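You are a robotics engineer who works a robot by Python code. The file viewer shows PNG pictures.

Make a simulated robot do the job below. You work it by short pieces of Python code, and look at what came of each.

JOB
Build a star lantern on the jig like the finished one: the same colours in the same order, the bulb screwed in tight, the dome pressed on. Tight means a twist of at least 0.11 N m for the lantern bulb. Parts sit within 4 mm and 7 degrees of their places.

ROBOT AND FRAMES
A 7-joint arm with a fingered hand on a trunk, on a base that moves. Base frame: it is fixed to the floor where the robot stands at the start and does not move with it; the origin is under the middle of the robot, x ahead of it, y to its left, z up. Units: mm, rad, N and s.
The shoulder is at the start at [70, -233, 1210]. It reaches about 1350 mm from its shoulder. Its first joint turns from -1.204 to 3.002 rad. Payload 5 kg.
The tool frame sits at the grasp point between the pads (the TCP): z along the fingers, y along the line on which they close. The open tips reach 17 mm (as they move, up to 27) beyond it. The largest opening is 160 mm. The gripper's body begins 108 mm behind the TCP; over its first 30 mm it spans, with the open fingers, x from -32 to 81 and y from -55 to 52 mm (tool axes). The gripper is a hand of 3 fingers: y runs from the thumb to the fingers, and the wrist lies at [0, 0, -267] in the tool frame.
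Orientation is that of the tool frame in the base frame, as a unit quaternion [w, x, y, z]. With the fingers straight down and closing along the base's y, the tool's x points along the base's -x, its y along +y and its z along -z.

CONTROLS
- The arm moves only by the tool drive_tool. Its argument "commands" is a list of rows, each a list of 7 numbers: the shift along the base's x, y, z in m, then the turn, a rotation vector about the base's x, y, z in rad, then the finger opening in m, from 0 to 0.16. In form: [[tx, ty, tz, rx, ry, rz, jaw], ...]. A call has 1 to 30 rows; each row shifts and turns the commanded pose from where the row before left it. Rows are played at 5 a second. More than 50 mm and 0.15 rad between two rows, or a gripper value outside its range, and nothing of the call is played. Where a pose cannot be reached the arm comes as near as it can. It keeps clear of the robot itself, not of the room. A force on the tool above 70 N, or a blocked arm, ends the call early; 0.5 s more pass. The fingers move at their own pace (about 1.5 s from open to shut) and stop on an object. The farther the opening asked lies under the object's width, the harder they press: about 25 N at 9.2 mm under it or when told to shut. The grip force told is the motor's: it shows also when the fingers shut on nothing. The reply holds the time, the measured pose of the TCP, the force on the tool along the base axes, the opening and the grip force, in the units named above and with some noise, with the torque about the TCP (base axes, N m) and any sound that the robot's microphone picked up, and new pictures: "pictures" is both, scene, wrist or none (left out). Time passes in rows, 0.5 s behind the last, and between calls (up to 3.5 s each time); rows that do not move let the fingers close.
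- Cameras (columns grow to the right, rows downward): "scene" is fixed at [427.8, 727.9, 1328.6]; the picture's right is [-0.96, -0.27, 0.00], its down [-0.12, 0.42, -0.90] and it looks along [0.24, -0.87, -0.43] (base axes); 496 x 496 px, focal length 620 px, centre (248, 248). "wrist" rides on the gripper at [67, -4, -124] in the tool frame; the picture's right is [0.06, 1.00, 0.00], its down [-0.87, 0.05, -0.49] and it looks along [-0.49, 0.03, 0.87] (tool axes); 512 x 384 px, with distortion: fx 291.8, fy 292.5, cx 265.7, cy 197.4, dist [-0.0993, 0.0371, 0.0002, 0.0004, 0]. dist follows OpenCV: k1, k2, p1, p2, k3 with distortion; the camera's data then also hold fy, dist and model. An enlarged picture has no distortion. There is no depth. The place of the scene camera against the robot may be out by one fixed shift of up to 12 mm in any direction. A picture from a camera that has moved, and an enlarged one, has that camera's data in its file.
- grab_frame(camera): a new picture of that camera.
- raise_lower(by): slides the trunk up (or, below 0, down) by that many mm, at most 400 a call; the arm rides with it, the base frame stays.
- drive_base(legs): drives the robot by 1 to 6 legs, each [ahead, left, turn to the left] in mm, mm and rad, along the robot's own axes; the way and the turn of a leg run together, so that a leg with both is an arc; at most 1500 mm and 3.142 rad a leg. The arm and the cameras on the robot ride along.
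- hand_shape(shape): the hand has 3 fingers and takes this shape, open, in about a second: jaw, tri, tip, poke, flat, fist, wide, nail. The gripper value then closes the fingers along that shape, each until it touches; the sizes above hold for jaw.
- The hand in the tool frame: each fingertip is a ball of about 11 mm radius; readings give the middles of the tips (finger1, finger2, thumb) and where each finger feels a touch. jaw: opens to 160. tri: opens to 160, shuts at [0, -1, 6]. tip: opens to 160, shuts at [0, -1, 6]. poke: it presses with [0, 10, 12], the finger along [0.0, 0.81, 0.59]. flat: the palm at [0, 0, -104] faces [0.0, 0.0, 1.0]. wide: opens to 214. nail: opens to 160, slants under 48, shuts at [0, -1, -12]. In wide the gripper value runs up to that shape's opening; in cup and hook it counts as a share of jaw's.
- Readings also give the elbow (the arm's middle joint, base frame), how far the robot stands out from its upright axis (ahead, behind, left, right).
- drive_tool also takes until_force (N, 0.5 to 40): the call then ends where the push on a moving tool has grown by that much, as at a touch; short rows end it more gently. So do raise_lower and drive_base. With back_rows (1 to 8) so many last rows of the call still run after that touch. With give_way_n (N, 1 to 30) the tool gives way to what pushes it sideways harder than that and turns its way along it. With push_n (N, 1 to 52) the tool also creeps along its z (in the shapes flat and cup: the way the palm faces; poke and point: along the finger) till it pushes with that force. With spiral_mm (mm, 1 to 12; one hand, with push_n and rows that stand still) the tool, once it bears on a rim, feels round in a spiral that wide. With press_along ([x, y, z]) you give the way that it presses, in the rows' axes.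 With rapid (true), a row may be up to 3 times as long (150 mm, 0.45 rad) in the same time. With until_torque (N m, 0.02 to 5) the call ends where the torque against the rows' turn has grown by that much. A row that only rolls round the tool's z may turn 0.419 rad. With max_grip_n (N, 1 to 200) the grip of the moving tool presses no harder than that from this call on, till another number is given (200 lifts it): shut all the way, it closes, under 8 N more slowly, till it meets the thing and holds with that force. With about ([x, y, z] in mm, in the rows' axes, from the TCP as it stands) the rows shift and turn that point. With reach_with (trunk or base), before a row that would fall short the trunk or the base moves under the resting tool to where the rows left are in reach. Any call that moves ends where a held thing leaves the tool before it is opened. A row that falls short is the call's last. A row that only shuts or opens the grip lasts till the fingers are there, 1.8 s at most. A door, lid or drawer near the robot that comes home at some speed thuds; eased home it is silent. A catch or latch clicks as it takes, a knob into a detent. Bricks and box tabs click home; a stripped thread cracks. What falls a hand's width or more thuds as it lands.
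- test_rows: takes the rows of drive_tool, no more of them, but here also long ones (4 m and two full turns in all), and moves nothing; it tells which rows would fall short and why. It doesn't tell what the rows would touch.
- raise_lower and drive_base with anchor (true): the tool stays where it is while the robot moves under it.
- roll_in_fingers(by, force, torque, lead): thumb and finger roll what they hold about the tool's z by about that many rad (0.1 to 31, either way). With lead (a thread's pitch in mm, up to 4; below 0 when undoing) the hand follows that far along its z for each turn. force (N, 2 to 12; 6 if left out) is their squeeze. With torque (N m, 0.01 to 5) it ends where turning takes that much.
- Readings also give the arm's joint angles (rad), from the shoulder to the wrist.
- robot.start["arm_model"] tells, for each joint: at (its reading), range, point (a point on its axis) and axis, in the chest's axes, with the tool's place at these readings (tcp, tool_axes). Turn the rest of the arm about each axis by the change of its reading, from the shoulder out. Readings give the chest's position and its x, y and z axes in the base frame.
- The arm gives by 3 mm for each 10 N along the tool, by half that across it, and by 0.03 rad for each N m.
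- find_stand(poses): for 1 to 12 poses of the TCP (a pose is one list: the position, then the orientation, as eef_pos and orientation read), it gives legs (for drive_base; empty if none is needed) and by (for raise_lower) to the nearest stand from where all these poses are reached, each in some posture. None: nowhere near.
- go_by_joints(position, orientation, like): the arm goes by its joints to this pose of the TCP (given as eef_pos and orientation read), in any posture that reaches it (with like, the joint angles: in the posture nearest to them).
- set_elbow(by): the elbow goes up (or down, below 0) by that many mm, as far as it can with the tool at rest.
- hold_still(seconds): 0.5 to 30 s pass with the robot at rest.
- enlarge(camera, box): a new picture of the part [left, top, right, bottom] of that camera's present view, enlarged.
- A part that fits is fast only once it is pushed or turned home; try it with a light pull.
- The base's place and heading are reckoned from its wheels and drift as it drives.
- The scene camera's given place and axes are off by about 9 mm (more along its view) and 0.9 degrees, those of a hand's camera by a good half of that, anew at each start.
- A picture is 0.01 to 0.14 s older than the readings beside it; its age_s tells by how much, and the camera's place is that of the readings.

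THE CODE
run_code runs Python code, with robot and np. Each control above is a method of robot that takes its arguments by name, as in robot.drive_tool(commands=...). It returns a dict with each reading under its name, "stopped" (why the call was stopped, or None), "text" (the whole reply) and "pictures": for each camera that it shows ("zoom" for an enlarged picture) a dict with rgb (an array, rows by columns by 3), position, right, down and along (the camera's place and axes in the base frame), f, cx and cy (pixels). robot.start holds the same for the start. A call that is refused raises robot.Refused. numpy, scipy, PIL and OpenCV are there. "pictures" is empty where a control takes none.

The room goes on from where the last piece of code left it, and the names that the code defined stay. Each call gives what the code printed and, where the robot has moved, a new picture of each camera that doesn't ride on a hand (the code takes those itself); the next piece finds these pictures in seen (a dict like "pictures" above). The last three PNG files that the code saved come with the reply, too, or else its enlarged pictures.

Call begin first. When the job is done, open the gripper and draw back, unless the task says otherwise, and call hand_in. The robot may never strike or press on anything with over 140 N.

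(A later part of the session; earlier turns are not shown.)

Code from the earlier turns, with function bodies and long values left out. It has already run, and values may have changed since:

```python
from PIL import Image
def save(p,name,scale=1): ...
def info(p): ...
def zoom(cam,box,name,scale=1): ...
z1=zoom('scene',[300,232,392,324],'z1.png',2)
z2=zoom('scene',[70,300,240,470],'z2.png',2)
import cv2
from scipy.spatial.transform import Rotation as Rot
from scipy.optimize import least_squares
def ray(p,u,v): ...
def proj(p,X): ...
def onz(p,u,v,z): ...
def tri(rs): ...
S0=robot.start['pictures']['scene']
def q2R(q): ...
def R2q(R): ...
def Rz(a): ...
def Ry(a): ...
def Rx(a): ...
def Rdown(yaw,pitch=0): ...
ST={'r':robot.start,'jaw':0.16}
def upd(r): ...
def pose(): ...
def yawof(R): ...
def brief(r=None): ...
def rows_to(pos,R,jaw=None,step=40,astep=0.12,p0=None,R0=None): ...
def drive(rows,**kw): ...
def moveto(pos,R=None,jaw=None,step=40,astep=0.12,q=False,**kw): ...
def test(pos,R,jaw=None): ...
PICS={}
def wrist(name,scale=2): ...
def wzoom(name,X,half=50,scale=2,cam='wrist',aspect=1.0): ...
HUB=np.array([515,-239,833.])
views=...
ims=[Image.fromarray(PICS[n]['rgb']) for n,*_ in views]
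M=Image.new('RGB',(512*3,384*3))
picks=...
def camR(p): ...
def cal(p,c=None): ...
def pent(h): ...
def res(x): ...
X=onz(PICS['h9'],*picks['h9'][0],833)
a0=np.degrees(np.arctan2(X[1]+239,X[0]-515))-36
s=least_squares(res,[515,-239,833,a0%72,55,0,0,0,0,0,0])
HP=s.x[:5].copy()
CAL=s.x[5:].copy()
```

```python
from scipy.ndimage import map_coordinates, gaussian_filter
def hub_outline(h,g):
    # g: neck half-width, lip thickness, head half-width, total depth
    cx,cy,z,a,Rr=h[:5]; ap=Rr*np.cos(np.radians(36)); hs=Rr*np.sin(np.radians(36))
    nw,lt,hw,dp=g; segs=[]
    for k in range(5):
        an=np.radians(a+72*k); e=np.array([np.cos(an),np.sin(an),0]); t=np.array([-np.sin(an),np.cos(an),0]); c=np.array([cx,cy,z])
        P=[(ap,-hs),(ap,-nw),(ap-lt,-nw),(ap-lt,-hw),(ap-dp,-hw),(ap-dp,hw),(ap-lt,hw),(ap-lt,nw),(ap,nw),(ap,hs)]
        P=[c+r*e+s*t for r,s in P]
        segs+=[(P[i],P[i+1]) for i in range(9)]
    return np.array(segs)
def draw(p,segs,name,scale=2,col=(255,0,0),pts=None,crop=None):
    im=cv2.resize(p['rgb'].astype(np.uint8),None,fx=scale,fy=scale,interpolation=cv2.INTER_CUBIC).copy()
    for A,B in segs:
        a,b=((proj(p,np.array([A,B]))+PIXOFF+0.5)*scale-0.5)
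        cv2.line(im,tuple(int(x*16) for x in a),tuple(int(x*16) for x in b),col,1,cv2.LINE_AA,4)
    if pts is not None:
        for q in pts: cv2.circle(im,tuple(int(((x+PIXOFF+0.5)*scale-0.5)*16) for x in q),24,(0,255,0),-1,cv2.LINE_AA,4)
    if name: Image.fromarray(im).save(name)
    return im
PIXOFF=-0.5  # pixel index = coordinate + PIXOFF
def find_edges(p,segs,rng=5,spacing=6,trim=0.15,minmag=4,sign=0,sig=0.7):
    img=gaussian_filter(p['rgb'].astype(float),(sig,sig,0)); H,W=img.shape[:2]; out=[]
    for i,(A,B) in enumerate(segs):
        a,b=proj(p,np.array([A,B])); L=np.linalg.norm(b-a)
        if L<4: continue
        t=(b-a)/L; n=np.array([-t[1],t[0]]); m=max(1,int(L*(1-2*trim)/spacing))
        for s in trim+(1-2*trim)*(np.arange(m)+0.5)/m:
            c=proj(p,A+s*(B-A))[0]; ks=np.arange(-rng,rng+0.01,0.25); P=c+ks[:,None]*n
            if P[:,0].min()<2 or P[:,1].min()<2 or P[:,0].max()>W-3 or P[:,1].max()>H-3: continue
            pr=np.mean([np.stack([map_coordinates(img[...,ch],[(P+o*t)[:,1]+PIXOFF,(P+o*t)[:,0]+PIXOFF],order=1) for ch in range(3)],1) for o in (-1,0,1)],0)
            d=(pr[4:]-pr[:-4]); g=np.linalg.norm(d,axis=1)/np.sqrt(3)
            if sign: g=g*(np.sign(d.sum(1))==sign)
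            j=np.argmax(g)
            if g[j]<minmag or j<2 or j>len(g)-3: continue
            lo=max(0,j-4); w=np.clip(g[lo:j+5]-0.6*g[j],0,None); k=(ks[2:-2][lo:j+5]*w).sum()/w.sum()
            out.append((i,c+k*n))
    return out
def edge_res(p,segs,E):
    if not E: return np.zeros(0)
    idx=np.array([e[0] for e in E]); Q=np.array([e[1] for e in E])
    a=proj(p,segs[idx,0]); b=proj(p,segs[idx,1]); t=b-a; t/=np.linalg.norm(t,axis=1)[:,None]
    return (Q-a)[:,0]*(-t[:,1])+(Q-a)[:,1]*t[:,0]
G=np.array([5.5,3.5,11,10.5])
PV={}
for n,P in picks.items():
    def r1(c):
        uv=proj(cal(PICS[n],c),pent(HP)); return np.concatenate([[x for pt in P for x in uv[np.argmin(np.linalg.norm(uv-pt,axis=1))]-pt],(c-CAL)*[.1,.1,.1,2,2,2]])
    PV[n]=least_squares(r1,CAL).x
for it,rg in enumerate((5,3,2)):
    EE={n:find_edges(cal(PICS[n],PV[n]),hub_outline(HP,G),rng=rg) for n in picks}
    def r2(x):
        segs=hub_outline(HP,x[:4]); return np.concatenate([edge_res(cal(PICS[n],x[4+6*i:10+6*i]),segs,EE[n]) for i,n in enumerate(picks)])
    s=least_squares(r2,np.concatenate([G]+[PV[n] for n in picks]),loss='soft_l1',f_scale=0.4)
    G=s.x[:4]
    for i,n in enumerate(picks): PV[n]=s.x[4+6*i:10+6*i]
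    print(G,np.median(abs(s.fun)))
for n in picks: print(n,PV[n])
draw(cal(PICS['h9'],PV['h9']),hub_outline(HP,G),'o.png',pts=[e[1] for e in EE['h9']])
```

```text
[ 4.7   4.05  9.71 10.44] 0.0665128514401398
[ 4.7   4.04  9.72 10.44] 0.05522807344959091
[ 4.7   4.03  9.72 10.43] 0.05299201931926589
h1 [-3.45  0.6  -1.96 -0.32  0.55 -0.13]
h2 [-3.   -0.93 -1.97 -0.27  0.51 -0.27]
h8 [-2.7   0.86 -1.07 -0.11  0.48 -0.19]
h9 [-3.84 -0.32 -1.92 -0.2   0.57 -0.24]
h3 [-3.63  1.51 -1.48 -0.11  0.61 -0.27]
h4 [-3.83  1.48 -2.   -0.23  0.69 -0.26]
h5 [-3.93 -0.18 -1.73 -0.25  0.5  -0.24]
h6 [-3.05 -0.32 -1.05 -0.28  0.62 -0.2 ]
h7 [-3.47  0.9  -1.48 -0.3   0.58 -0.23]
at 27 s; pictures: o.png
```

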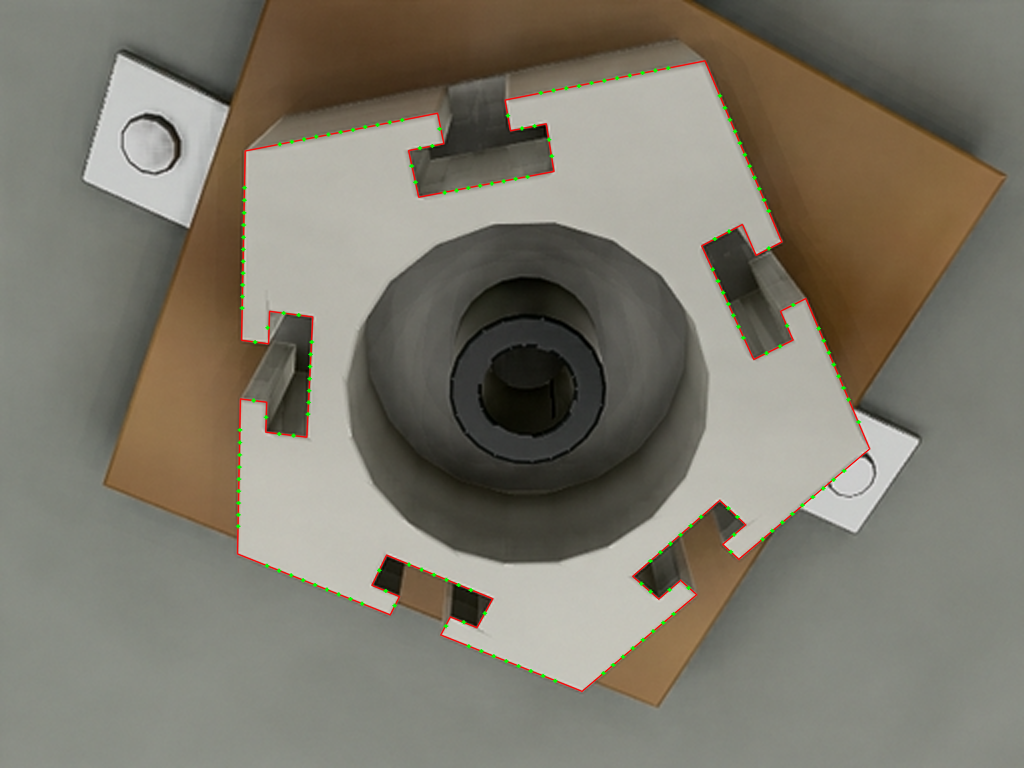

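```python
names=list(picks)
def r3(x):
    h=x[:5]; c=x[5:11]; segs=hub_outline(h,G*h[4]/54.56); out=[]
    for i,n in enumerate(names):
        d=x[11+6*i:17+6*i]
        out+=[edge_res(cal(PICS[n],c+d),segs,EE[n])/0.2,d[:3]/0.6,d[3:]/0.06]
    out+=[c[:3]/4,c[3:]/0.5]
    return np.concatenate(out)
s=least_squares(r3,np.concatenate([HP,CAL,np.zeros(6*len(names))]),loss='soft_l1',f_scale=2)
cov=np.linalg.inv(s.jac.T@s.jac); print(s.x[:11]); print(np.sqrt(np.diag(cov))[:11])
HP=s.x[:5].copy(); CAL=s.x[5:11].copy(); G=G*HP[4]/54.56
for i,n in enumerate(names): PV[n]=CAL+s.x[11+6*i:17+6*i]; print(n,s.x[11+6*i:17+6*i])
print(G,'apothem',HP[4]*np.cos(np.radians(36)))
def T(*obs): return tri([ray(cal(PICS[n],PV.get(n,CAL)),u,v) for n,u,v in obs])
print('board corner',T(('h9',1005/2,176/2),('h1',980/2,159/2),('h3',6,122),('h6',0+48,657-384))[0] if 0 else T(('h9',1005/2,176/2),('h1',980/2,159/2),('h3',478,212),('h6',48,657-384)))
print('board corner2',T(('h9',105/2,484/2),('h1',88/2,472/2),('h6',497,502-384),('h8',136/2,16/2)))
print('board corner3',T(('h9',659/2,707/2),('h1',659/2,722/2),('h8',255/2,622/2),('h4',646-512,334)))
print('screw',T(('h9',150/2,144/2),('h1',149/2,128/2),('h6',424,652-384),('h5',1476-1024,62)))
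print('hub bottom corner',T(('h9',686/2,41/2),('h1',659/2,33/2)),T(('h8',628/2,32/2),('h4',833-512,6),('h7',646-512,518-384)))
```

```text
[ 509.72 -239.25  851.03   50.     54.59   -3.22   -0.23   -0.46   -0.23    0.5    -0.11]
[0.26 0.26 4.14 0.34 0.24 0.62 2.02 3.49 0.03 0.17 0.3 ]
h1 [ 0.05  0.42 -0.32 -0.06 -0.02  0.09]
h2 [ 0.24 -1.15 -0.3  -0.   -0.02 -0.03]
h8 [ 0.67  0.33  0.6   0.09 -0.07  0.04]
h9 [-0.42 -0.75 -0.25  0.03 -0.   -0.01]
h3 [-0.1   0.89  0.17  0.07  0.03 -0.04]
h4 [-0.35  1.   -0.36 -0.02  0.09 -0.05]
h5 [-0.59 -0.62 -0.13 -0.01 -0.05 -0.01]
h6 [ 0.39 -0.73  0.55 -0.02  0.04  0.02]
h7 [ 0.06  0.45  0.1  -0.06  0.01  0.  ]
[ 4.7   4.04  9.72 10.44] apothem 44.160604586425194
board corner (array([ 492.06, -187.43,  907.5 ]), [30.7, 31.6, 44.1, 22.5])
board corner2 (array([ 542.88, -317.23,  818.61]), [0.1, 0.1, 0.1, 0.0])
board corner3 (array([ 588.1 , -205.85,  818.25]), [0.2, 0.2, 0.1, 0.2])
screw (array([ 482.67, -306.27,  806.83]), [0.2, 0.1, 0.4, 0.2])
hub bottom corner (array([ 457.88, -219.66,  834.4 ]), [0.4, 0.4]) (array([ 504.09, -270.71,  844.07]), [35.1, 30.8, 65.4])
at 27 s; pictures: none, as the robot has not moved
```

```python
moveto([500,-200,1020],Rdown(0))
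test([520,-60,1020],Rdown(-15,-35))
moveto([520,-60,1020],Rdown(-15,-35)); upd(robot.hold_still(seconds=0.5))
wrist('s1')
moveto([500,-260,1020],Rdown(10,-35)); upd(robot.hold_still(seconds=0.5))
wrist('s2')
```

```text
t 28.5 pos [500.1, -199.2, 1019.2] ypr [ 0.34 -0.11 -0.  ] F [0.5, 0.3, -0.1] T [-0.02, 0.02, 0.03] gap 160.4 grip 0.1 stop None
would fall short: row 1 (row 1: joint 3, 4 at its end (1 is at the shoulder); short by 93.0 mm and 0.471 rad; the last pose is in reach with the trunk moved by -150.0 mm; with reach_with the robot looks for a place from which the rows are in reach)
fingertips at the last pose, as now bent (base frame): [[534.0, 29.0, 1006.0], [557.0, 22.0, 1024.0], [497.0, -150.0, 1016.0]]
t 31.3 pos [506.8, -152.8, 1017.8] ypr [ -4.78 -10.07  -1.88] F [0.1, 0.2, -0.5] T [0.0, 0.0, 0.02] gap 160.4 grip 0.1 stop None
t 32.1 pos [506.9, -153.1, 1017.7] ypr [ -4.78 -10.07  -1.88] F [0.1, -0.6, -0.4] T [0.01, -0.02, -0.01] gap 160.4 grip 0.1 stop None
at 33 s; pictures: scene, s1.png, s2.png
```

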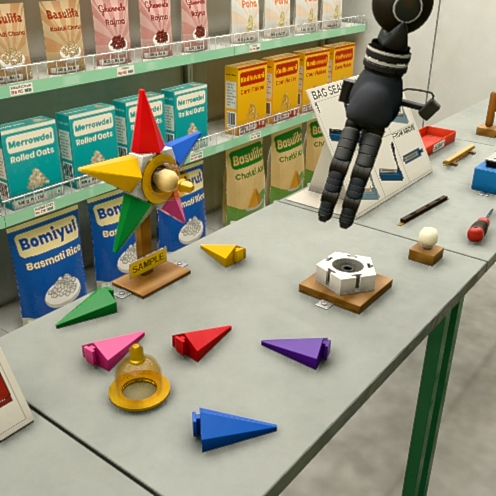

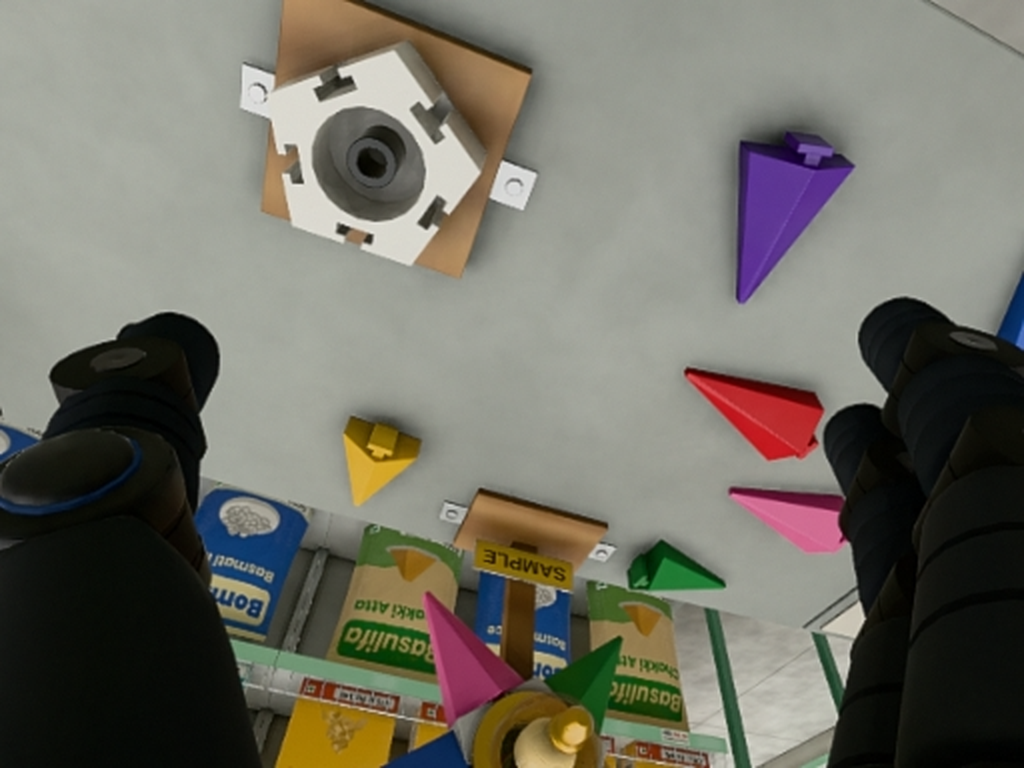

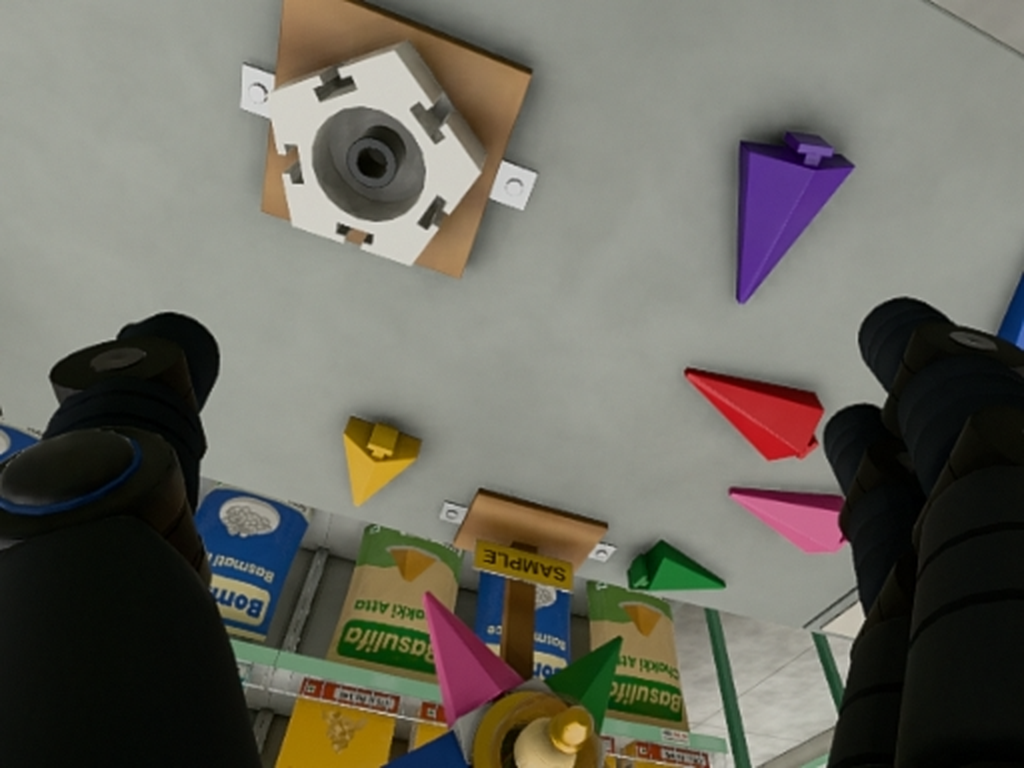

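```python
print(ST['r']['text'])
# calibrate scene cam on hub + a few triangulated points
def Tw(*obs): return T(*obs)[0]
ptsW={'purple_tip':T(('s1',742/2,300/2),('a1',799/2,393/2)),'red_tip':T(('s1',687/2,372/2),('a1',745/2,455/2)),'pink_tip':T(('s1',731/2,491/2),('a1',768/2,569/2)),'yel_tip':T(('s1',358/2,504/2),('a1',415/2,573/2)),'green_tip':T(('s1',723/2,585/2),('a1',752/2,665/2)),'S_pink':T(('s1',428/2,594/2),('a1',494/2,662/2))}
for k,v in ptsW.items(): print(k,v)
PICS['z1']=z1; PICS['S0']=S0
P=np.array([(177,350),(382,212),(765,273),(820,462),(443,512)])/2
uv=proj(z1,pent(HP)); print(uv,P)
```

```text
t: 32.6
eef_pos: [506.9, -153.1, 1017.7]
orientation: [0.087, 0.043, 0.995, -0.02]
force: [0.7, -0.8, -0.7]
mean force: [-0.45, 0.22, 0.02]
torque: [-0.01, -0.02, -0.01]
finger_gap: 160.4
grip_force: 0.0
shape: jaw
fingertips: [[15.0, 89.9, 5.7], [-15.2, 90.1, 5.9], [-0.3, -92.3, 4.6]]
joint angles: [2.749, 0.304, -2.553, 2.515, -0.599, 0.239, 1.902]
elbow: [308.1, -381.8, 1699.6]
trunk travel left (down, up): [-600.0, 340.0]
robot x, y, heading: [-0.5, 2.0, -0.0]
stands out: [545.0, 280.0, 280.0, 480.0]
chest position: [5.0, -3.4, 1209.3]
chest axes: [[1.0, 0.0, -0.0029], [0.0, 1.0, 0.0029], [0.0029, -0.0029, 1.0]]
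purple_tip (array([601.52, -36.91, 817.56]), [0.0, 0.0])
red_tip (array([659.5 , -61.61, 814.27]), [0.2, 0.2])
pink_tip (array([782.67,  -6.4 , 811.17]), [0.5, 0.5])
yel_tip (array([ 804.39, -318.75,  812.3 ]), [0.1, 0.1])
green_tip (array([904.53,   9.33, 821.24]), [1.1, 1.1])
S_pink (array([ 813.85, -245.47,  890.83]), [0.1, 0.1])
[[250.66 211.59]
 [440.88 184.13]
 [408.08  93.79]
 [214.49  65.65]
 [113.23 133.99]] [[ 88.5 175. ]
 [191.  106. ]
 [382.5 136.5]
 [410.  231. ]
 [221.5 256. ]]
at 33 s; pictures: none, as the robot has not moved
```

```python
pp=pent(HP)[[4,3,2,1,0]]
obsS=[(z1,X,u) for X,u in zip(pp,P)]
obsS+=[(z2,ptsW['red_tip'][0],np.array([938,155])/2),(z2,ptsW['pink_tip'][0],np.array([432,190])/2),(S0,ptsW['purple_tip'][0],np.array([262,342])),(S0,ptsW['yel_tip'][0],np.array([201,245.5])),(S0,ptsW['S_pink'][0],np.array([184.5,221.5]))]
def rS(c):
    out=[]
    for i,(p,X,u) in enumerate(obsS):
        out+=list((proj(cal(p,c),X)[0]-u)/p['f']*1000/(0.3 if i<5 else 2.5))
    return np.array(out+list(c[:3]/9)+list(c[3:]/0.9))
s=least_squares(rS,np.zeros(6)); CS=s.x; print(CS,s.fun)
SC=cal(S0,CS)
def TS(uvS,*obs): return tri([ray(SC,*uvS)]+[ray(cal(PICS[n],PV.get(n,CAL)),u,v) for n,u,v in obs])
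print('S green tip',TS((115,253),('s1',619/2,638/2)))
print('S knob',TS((192,187),('s1',571/2,735/2)))
Sp=TS((184.5,221.5),('s1',428/2,594/2))[0]; Sg=TS((115,253),('s1',619/2,638/2))[0]; print(Sp,Sg)
nrm=np.array([np.cos(np.radians(-22)),np.sin(np.radians(-22)),0])
for n,uv in dict(red=(142,89),yellow=(79,169),blue=(200,132)).items():
    o,d=ray(SC,*uv); t=((Sp+Sg)/2-o)@nrm/(d@nrm); print(n,o+t*d)
zt=802
for n,(u,v,h) in dict(bulb=(428,237,55),blue_tip=(277,428,5),blue_b=(201,428,20),red_b=(182,342,25),pink_b=(92,350,25),dome=(140,391,8),green_tip=(56,325,5),green_b=(108,295,20),yel_b=(238,252,20),sign=(360,219,0),sign2=(282,202,0),signL=(33,420,0)).items():
    print(n,onz(SC,u,v,zt+h))
```

```text
[ 14.91 -16.76  -1.56  -0.26  -0.36  -0.6 ] [-2.08  0.26 -0.6  -0.09  0.48  0.46  2.14 -0.56 -0.77  0.67  2.1  -1.78  1.61 -0.52  2.63 -3.42  1.08 -0.51 -0.99  0.25  1.66 -1.86 -0.17 -0.28 -0.4  -0.67]
S green tip (array([874.22, -96.19, 890.11]), [0.2, 0.2])
S knob (array([ 752.91, -138.92, 1006.76]), [3.8, 3.8])
[ 810.56 -244.71  892.51] [874.22 -96.19 890.11]
red [ 842.03 -171.34 1142.95]
yellow [ 892.14  -47.32 1048.11]
blue [ 793.35 -291.84 1047.28]
bulb [ 380.77 -385.3   857.  ]
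blue_tip [541.85 137.29 807.  ]
blue_b [626.01 179.58 822.  ]
red_b [711.52  24.77 827.  ]
pink_b [826.37  79.81 827.  ]
dome [732.84 124.   810.  ]
green_tip [929.25  11.34 807.  ]
green_b [881.77 -73.26 822.  ]
yel_b [ 722.46 -289.31  822.  ]
sign [ 524.02 -563.48  802.  ]
sign2 [ 712.43 -611.33  802.  ]
signL [842.96 205.92 802.  ]
at 33 s; pictures: none, as the robot has not moved
```

```python
def ok_rows(rows):
    t=robot.test_rows(commands=[[float(x) for x in r] for r in rows])['text']
    return t.startswith('every row'),t
def go(pos,R=None,jaw=None,step=40,astep=0.12,q=False,check=True,**kw):
    if R is None: R=pose()[1]
    rows=rows_to(pos,R,jaw,step,astep)
    if check:
        ok,t=ok_rows(rows_to(pos,R,jaw,max(step,60),max(astep,0.2))[:30])
        if not ok: raise RuntimeError(t)
    r=drive(rows,**kw)
    if not q: brief(r)
    if r['stopped'] and 'until_force' not in kw: raise RuntimeError(r['text'])
    return r
def jaw(w,n=1,**kw):
    r=drive([[0,0,0,0,0,0,w]]*n,**kw); return r
go([600,-170,960],Rdown(0))
for w in (0.12,0.09,0.07,0.055,0.04,0.025,0.01):
    r=jaw(w,2); print(w,r['finger_gap'],r['fingertips'])
print(r['text'])
wrist('f1')
```

```text
t 33.8 pos [599.8, -169.6, 960.0] ypr [ 0.    0.   -0.11] F [0.6, 0.8, -0.7] T [0.04, 0.0, 0.0] gap 160.4 grip 0.1 stop None
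0.12 118.3 [[15.3, 69.6, 6.6], [-15.7, 69.7, 7.2], [0.3, -72.0, 4.8]]
0.09 89.8 [[14.5, 55.0, 7.9], [-15.3, 54.6, 7.6], [0.7, -56.8, 4.9]]
0.07 69.3 [[15.6, 44.5, 6.5], [-14.2, 45.1, 5.7], [-0.2, -45.8, 4.9]]
0.055 54.5 [[14.8, 38.1, 5.5], [-15.2, 37.5, 5.5], [0.2, -38.9, 4.9]]
0.04 41.1 [[15.0, 30.7, 6.7], [-15.2, 30.0, 6.6], [0.2, -31.9, 5.0]]
0.025 23.8 [[15.0, 21.8, 5.5], [-14.6, 21.9, 5.7], [1.1, -21.9, 3.8]]
0.01 9.9 [[14.4, 14.5, 5.7], [-15.4, 14.1, 6.1], [0.4, -16.2, 5.8]]
t: 44.3
eef_pos: [601.1, -170.3, 960.0]
orientation: [-0.001, 0.0, 1.0, 0.0]
force: [-0.5, -0.7, 0.0]
mean force: [-0.13, -0.14, -0.02]
torque: [0.0, 0.0, 0.02]
finger_gap: 9.9
grip_force: 0.1
shape: jaw
fingertips: [[14.4, 14.5, 5.7], [-15.4, 14.1, 6.1], [0.4, -16.2, 5.8]]
joint angles: [2.421, 0.492, -2.443, 2.244, -0.838, 0.353, 1.55]
elbow: [425.1, -476.5, 1574.1]
joints allow a turn about the tool's z of: [1.396, -4.538]
trunk travel left (down, up): [-600.0, 340.0]
robot x, y, heading: [-0.5, 2.0, -0.0]
stands out: [651.0, 280.0, 280.0, 579.0]
chest position: [4.3, -4.9, 1210.8]
chest axes: [[1.0, 0.0, -0.0038], [0.0, 1.0, 0.0034], [0.0038, -0.0034, 1.0]]
at 44 s; pictures: scene, f1.png
```

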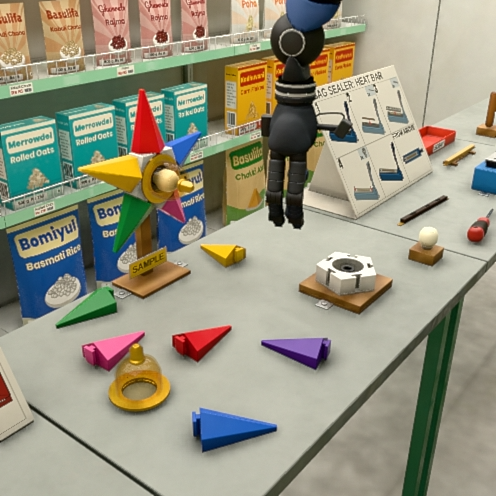

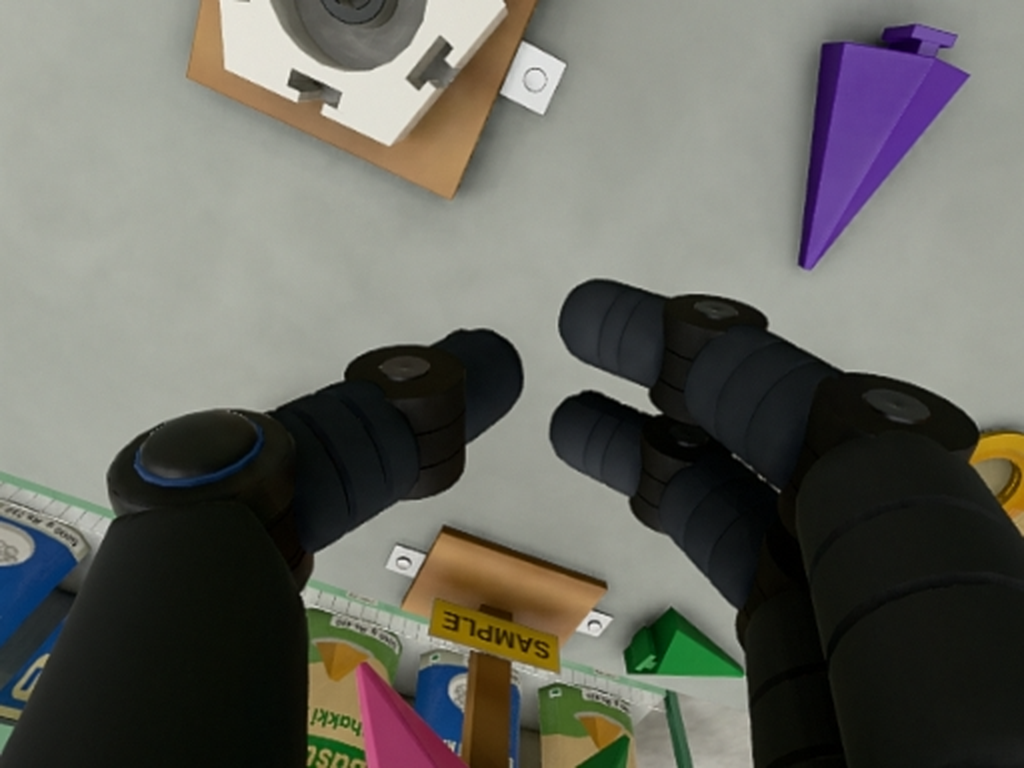

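```python
go([635,-140,845],Rdown(0),jaw=0.055)
upd(robot.hold_still(seconds=0.5))
pT=wrist('f2')
r=drive([[0,0,-0.002,0,0,0,0.055]]*25,until_force=2.5); print(r['text'])
r=upd(robot.hold_still(seconds=0.6)); print(r['text'])
wrist('f3')
go(pose()[0]+[0,0,60],Rdown(0))
```

```text
t 45.7 pos [632.9, -139.9, 845.9] ypr [0.   0.23 0.  ] F [0.4, 0.1, 0.6] T [0.01, 0.0, 0.01] gap 54.5 grip 0.0 stop None
t: 49.8
eef_pos: [634.5, -139.6, 818.0]
orientation: [-0.001, 0.0, 1.0, 0.001]
force: [-0.6, -1.1, 1.2]
torque: [0.06, -0.03, 0.02]
finger_gap: 54.7
grip_force: 0.1
shape: jaw
fingertips: [[14.9, 38.3, 5.8], [-15.3, 38.1, 6.3], [0.1, -38.6, 4.7]]
touch: [-, [-18.3, 38.0, 18.7], -]
joint angles: [2.0, 0.531, -2.224, 2.121, -1.028, 0.105, 1.494]
elbow: [531.5, -493.1, 1396.7]
joints allow a turn about the tool's z of: [1.571, -4.538]
trunk travel left (down, up): [-601.0, 339.0]
robot x, y, heading: [-0.5, 2.0, -0.0]
stands out: [684.0, 280.0, 280.0, 592.0]
chest position: [5.3, -3.8, 1211.5]
chest axes: [[1.0, 0.0, -0.0044], [0.0, 1.0, 0.0034], [0.0044, -0.0034, 1.0]]
stopped in row 15: the force on the tool changed by as much as was asked; the commanded pose now lies on the row's line, as far along as the tool got
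t: 50.4
eef_pos: [634.5, -139.5, 818.3]
orientation: [-0.001, 0.0, 1.0, 0.001]
force: [-0.5, 0.9, 3.0]
mean force: [-0.41, 0.36, 1.22]
torque: [0.07, -0.04, -0.01]
finger_gap: 54.1
grip_force: 0.2
shape: jaw
fingertips: [[14.9, 38.3, 5.8], [-14.7, 37.7, 6.7], [0.1, -38.6, 4.7]]
touch: [-, [-17.2, 38.6, 18.8], -]
joint angles: [2.0, 0.531, -2.224, 2.121, -1.028, 0.105, 1.494]
elbow: [534.7, -494.4, 1398.5]
trunk travel left (down, up): [-601.0, 339.0]
robot x, y, heading: [-0.5, 2.0, -0.0]
stands out: [684.0, 280.0, 280.0, 592.0]
chest position: [5.2, -3.8, 1211.5]
chest axes: [[1.0, 0.0, -0.0043], [0.0, 1.0, 0.0034], [0.0043, -0.0034, 1.0]]
t 51.2 pos [636.1, -139.3, 880.4] ypr [ 0.11 -0.11 -0.23] F [0.6, 1.2, 0.0] T [0.01, 0.03, -0.01] gap 54.6 grip 0.0 stop None
at 51 s; pictures: scene, f2.png, f3.png
```

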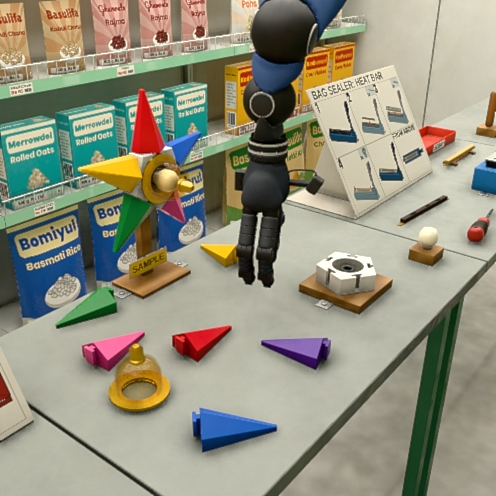

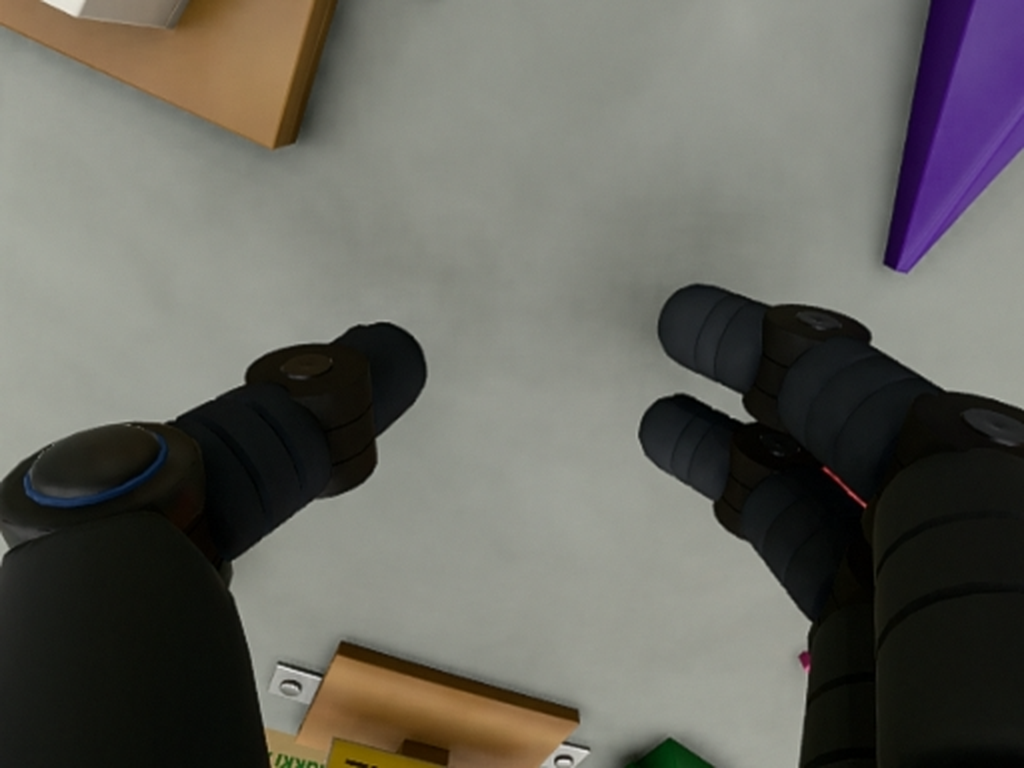

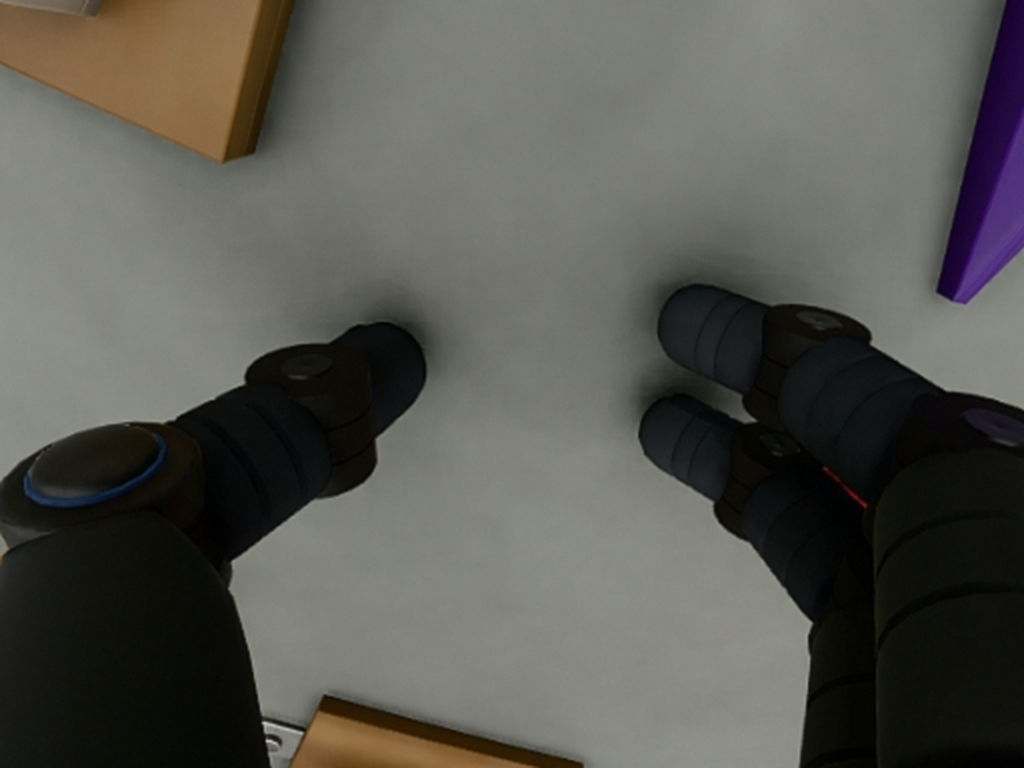

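```python
print(T(('f3',255/2,153/2),('f2',296/2,143/2),('f1',456/2,194/2))); 
o,d=ray(cal(PICS['f3']),222/2,162/2); print(onz(cal(PICS['f3']),222/2,162/2,818.4))
for z in (799,801,803): print(onz(cal(PICS['f3']),255/2,153/2,z))
ST['yaw']=0.
def goy(pos,yaw,jaw=None,step=40,astep=0.14,q=False,**kw):
    # fingers down, yaw unwrapped
    p0,R0=pose(); y0=yawof(R0)[0]; y0+=360*round((ST['yaw']-y0)/360)
    if jaw is None: jaw=ST['jaw']
    pos=np.array(pos,float); n=int(max(1,np.ceil(abs(yaw-y0)/90))); rows=[]; trows=[]; pp,RR=p0,R0
    for i in range(1,n+1):
        pi=p0+(pos-p0)*i/n; Ri=Rdown(y0+(yaw-y0)*i/n)
        rows+=rows_to(pi,Ri,jaw,step,astep,pp,RR); trows+=rows_to(pi,Ri,jaw,80,0.3,pp,RR); pp,RR=pi,Ri
    ok,t=ok_rows(trows[:30])
    if not ok: raise RuntimeError(t)
    r=drive(rows,**kw); ST['yaw']=yaw
    if not q: brief(r)
    if r['stopped'] and 'until_force' not in kw: raise RuntimeError(r['text'])
    return r
def still(s=0.5): return upd(robot.hold_still(seconds=s))
def look(name,X,size=70,aspect=0.75):
    still(); p=robot.grab_frame(camera='wrist')['pictures']['wrist']
    return wzoom(name,X,max(43,min(250,int(292*size/np.linalg.norm(p['position']-X)))),aspect=aspect)
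RED=np.array([690,-10,815.])
goy([635,-120,930],0,jaw=0.13)
goy([660,-10,930],0); look('r1',RED,80)
goy([690,-10,920],150); look('r2',RED,80)
goy([700,5,900],239); look('r3',RED,80); print(ST['r']['text'])
```

```text
(array([ 588.15, -207.2 ,  806.05]), [0.4, 0.4, 0.5])
[ 588.85 -208.84  818.4 ]
[ 589.48 -210.    799.  ]
[ 589.2  -209.13  801.  ]
[ 588.92 -208.27  803.  ]
t 52.7 pos [632.5, -119.6, 929.2] ypr [ 0.11  0.   -0.23] F [-0.2, -0.2, -0.4] T [0.02, 0.01, 0.03] gap 130.7 grip 0.1 stop None
t 53.8 pos [658.9, -10.7, 928.3] ypr [-0.23  0.34  0.11] F [-0.7, -0.4, 0.5] T [-0.01, -0.01, 0.0] gap 130.7 grip 0.1 stop None
t 58.6 pos [691.5, -9.1, 919.1] ypr [150.09  -0.55   0.15] F [-0.7, 0.1, -0.3] T [-0.03, 0.03, 0.01] gap 130.7 grip 0.1 stop None
t 61.9 pos [700.7, 5.0, 901.3] ypr [-120.67    0.67   -0.02] F [0.0, -0.3, 0.3] T [0.01, 0.01, -0.01] gap 130.7 grip 0.0 stop None
t: 62.4
eef_pos: [700.7, 5.1, 901.5]
orientation: [-0.003, 0.87, 0.493, 0.005]
force: [-0.1, -0.6, -0.6]
mean force: [0.02, -0.01, -0.11]
torque: [-0.01, 0.01, 0.01]
finger_gap: 130.7
grip_force: 0.1
shape: jaw
fingertips: [[15.2, 74.8, 6.8], [-14.3, 74.9, 6.8], [-0.4, -76.6, 5.5]]
joint angles: [2.149, 0.236, -2.246, 1.92, -0.895, 0.351, -2.555]
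elbow: [547.4, -336.5, 1492.1]
trunk travel left (down, up): [-601.0, 339.0]
robot x, y, heading: [-0.5, 2.0, -0.0]
stands out: [795.0, 280.0, 280.0, 426.0]
chest position: [6.6, -2.8, 1209.0]
chest axes: [[1.0, 0.0, -0.0047], [0.0, 1.0, 0.0022], [0.0047, -0.0022, 1.0]]
at 62 s; pictures: scene, r1.png, r2.png, r3.png
```

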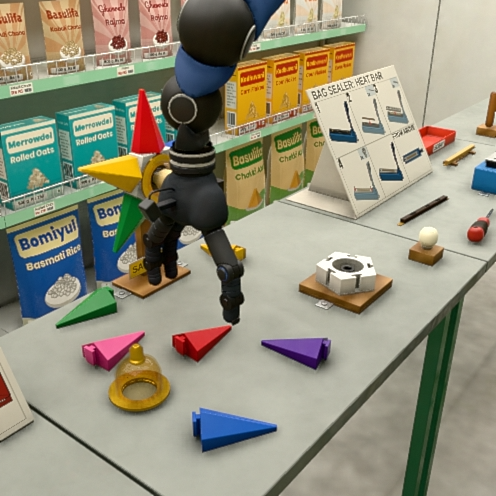

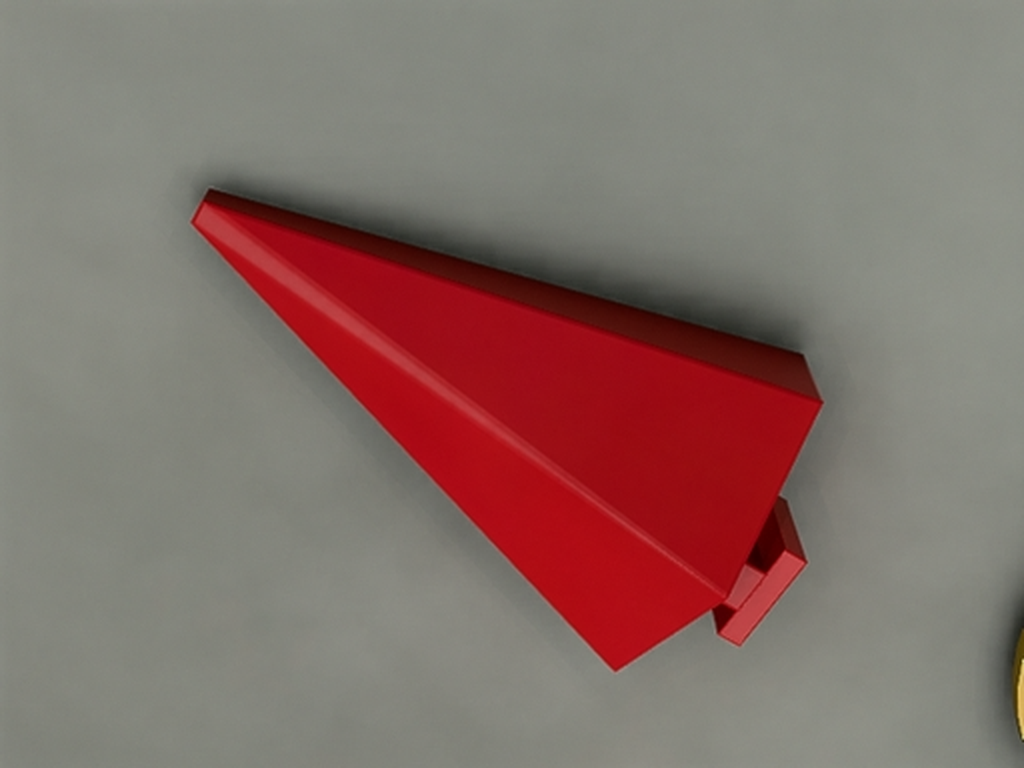

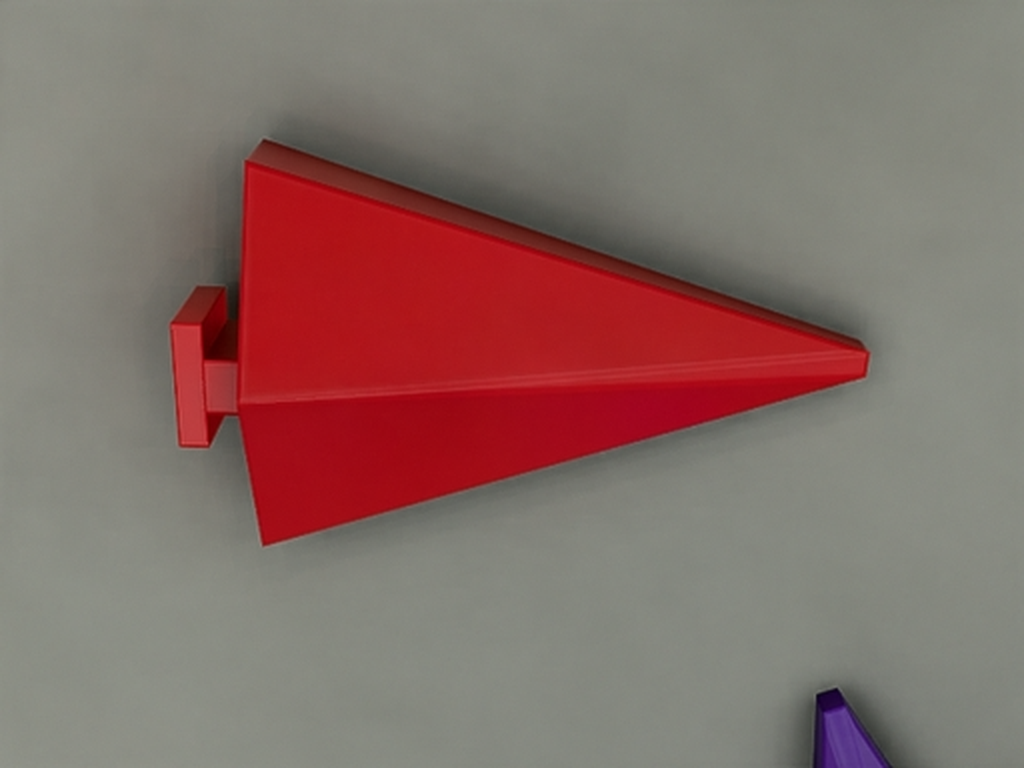

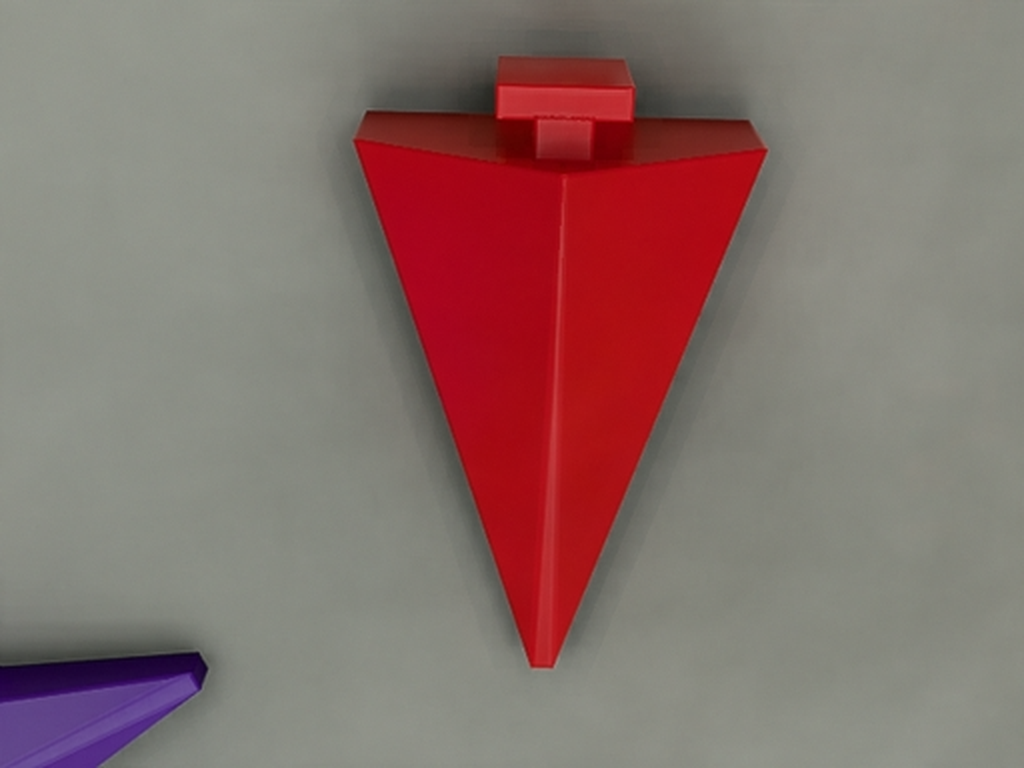

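```python
def pverts(m):
    L,W,h1,h2,w,h3,t1,t2,hw,nw,ht,hb=m
    V={'ridge':(0,0,h2)}
    for s,n in((1,'+'),(-1,'-')):
        V['bb'+n]=(0,s*W,0);V['wt'+n]=(0,s*W,h1);V['tt'+n]=(L,s*w,h3);V['tb'+n]=(L,s*w,0)
        V['ho'+n]=(-t2,s*hw,ht);V['hi'+n]=(-t1,s*hw,ht);V['hob'+n]=(-t2,s*hw,hb);V['hib'+n]=(-t1,s*hw,hb);V['nb'+n]=(0,s*nw,ht);V['ni'+n]=(-t1,s*nw,ht)
    return {k:np.array(v,float) for k,v in V.items()}
PK={'r3':{'bb-':(367,111),'bb+':(750,121),'wt-':(355,140),'wt+':(767,150),'ridge':(565,174),'tt-':(532,667),'tt+':(553,667),'ho-':(496,85),'ho+':(635,88),'hi-':(496,117),'hi+':(634,121),'nb-':(536,158),'nb+':(592,159),'hob-':(499,56),'hob+':(626,59)},
'r2':{'bb+':(264,140),'wt+':(246,161),'wt-':(263,546),'ridge':(239,404),'tt+':(869,352),'tt-':(866,377),'tb+':(861,341),'ho+':(171,323),'ho-':(179,447),'hi+':(202,323),'hi-':(209,447),'hob+':(196,287),'hib+':(225,287)},
'r1':{'bb-':(804,354),'wt-':(823,403),'wt+':(616,671),'ridge':(726,597),'tt-':(205,201),'tt+':(192,222),'tb-':(211,188),'ho-':(807,562),'ho+':(740,646),'hi-':(785,548),'hi+':(718,632)}}
def r4(x):
    V=pverts(x[4:16]); out=[]
    for i,(n,d) in enumerate(PK.items()):
        dd=x[16+6*i:22+6*i]; p=cal(PICS[n],CAL+dd)
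        X=np.array([V[k] for k in d])@Rz(x[3]).T+x[:3]
        out+=[(proj(p,X)-np.array(list(d.values()))/2).ravel()/0.4,dd[:3]/0.6,dd[3:]/0.06]
    return np.concatenate(out)
s=least_squares(r4,[705,20,802,239,90,26,18,30,2,6,5,9,8,3.5,26,5]+[0]*18)
print(s.x[:4],s.x[4:16],np.sqrt(np.mean(s.fun**2))); print(s.x[16:].reshape(3,6))
PM=s.x[4:16].copy(); redpose=s.x[:4].copy()
print('half angle',np.degrees(np.arctan((PM[1]-PM[4])/PM[0])))
```

```text
[713.13  22.97 802.43 241.51] [95.41 29.04 19.72 37.41  1.99  6.58  5.54  9.84  9.05  3.75 30.45  9.41] 0.9661977156466098
[[ 0.39 -0.35  0.5   0.04  0.01  0.  ]
 [ 0.16  0.19  0.36 -0.02  0.01  0.02]
 [ 0.11  0.41 -0.72 -0.04 -0.01 -0.03]]
half angle 15.82992408319106
at 62 s; pictures: none, as the robot has not moved
```

```python
from scipy.spatial import ConvexHull
PE=[('bb-','bb+'),('bb-','wt-'),('bb+','wt+'),('wt-','ridge'),('wt+','ridge'),('wt-','tt-'),('wt+','tt+'),('bb-','tb-'),('bb+','tb+'),('tt-','tt+'),
 ('ho-','ho+'),('ho-','hi-'),('ho+','hi+'),('hi-','ni-'),('hi+','ni+'),('ni-','nb-'),('ni+','nb+'),('ho-','hob-'),('ho+','hob+'),('hi-','hib-'),('hi+','hib+')]
def phulls(m):
    V=pverts(m); body=[V[k] for k in V if k[:2] in('bb','wt','tt','tb','ri')]
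    head=[V[k] for k in V if k[0]=='h']; neck=[V[k]+[0,0,dz] for k in V if k[0]=='n' for dz in (0,-22)]
    return [ConvexHull(np.array(b)).equations for b in (body,head,neck)]
def occluded(X,C,hulls,eps=0.25):
    d=C-X
    for Hh in hulls:
        a=Hh[:,:3]@X+Hh[:,3]+eps; b=Hh[:,:3]@d; lo,hi=0,1
        for ai,bi in zip(a,b):
            if abs(bi)<1e-9:
                if ai>0: lo=2
            elif bi>0: hi=min(hi,-ai/bi)
            else: lo=max(lo,-ai/bi)
        if lo<hi: return True
    return False
def pvis(m,Rm,t,p,nsub=6):
    # visible sub-segments as (edge index, s0, s1)
    V=pverts(m); Hs=phulls(m); C=Rm.T@(np.array(p['position'])-t); out=[]
    for i,(a,b) in enumerate(PE):
        n=nsub if np.linalg.norm(V[a]-V[b])>25 else (2 if np.linalg.norm(V[a]-V[b])>12 else 1)
        for k in range(n):
            s0,s1=k/n,(k+1)/n
            if not any(occluded(V[a]+s*(V[b]-V[a]),C,Hs) for s in (s0*.85+s1*.15,s0*.15+s1*.85)): out.append((i,s0,s1))
    return out
def psegs(m,Rm,t,vis):
    V=pverts(m); S=np.array([[V[PE[i][0]]+s*(V[PE[i][1]]-V[PE[i][0]]) for s in (s0,s1)] for i,s0,s1 in vis]); return S@Rm.T+t
x=np.concatenate([redpose,PM,s.x[16:]])
for rg in (3,2):
    D=[]
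    for i,n in enumerate(PK):
        p=cal(PICS[n],CAL+x[16+6*i:22+6*i]); vis=pvis(x[4:16],Rz(x[3]),x[:3],p); D.append((vis,find_edges(p,psegs(x[4:16],Rz(x[3]),x[:3],vis),rng=rg,spacing=4,minmag=2.5)))
    def r5(x):
        out=[]
        for i,n in enumerate(PK):
            dd=x[16+6*i:22+6*i]; out+=[edge_res(cal(PICS[n],CAL+dd),psegs(x[4:16],Rz(x[3]),x[:3],D[i][0]),D[i][1])/0.25,dd[:3]/0.6,dd[3:]/0.06]
        return np.concatenate(out+[[(x[15]-9)/1,(x[2]-801.5)/0.7]])
    s5=least_squares(r5,x,loss='soft_l1'); x=s5.x; print(x[:16],np.median(abs(s5.fun))*0.25)
PM=x[4:16].copy(); redpose=x[:4].copy()
ims=[]
for i,n in enumerate(PK):
    ims.append(draw(cal(PICS[n],CAL+x[16+6*i:22+6*i]),psegs(PM,Rz(x[3]),x[:3],D[i][0]),None,col=(255,255,0),pts=[e[1] for e in D[i][1]]))
Image.fromarray(np.vstack([ims[1][100:600],ims[2][:700]])).save('o.png')
zz=zoom('scene',[160,315,220,375],'z1.png',2); zz2=zoom('scene',[215,230,265,280],'z2.png',2)
```

```text
[714.3   22.94 801.62 241.52  95.79  29.16  20.21  38.24   1.96   6.98   5.55   9.7    9.05   3.66  31.82   9.  ] 0.06944837793477099
[714.27  22.95 801.59 241.52  95.8   29.17  20.22  38.26   1.96   6.99   5.54   9.7    9.08   3.63  31.82   9.  ] 0.055096885384556926
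at 62 s; pictures: o.png, z1.png, z2.png
```

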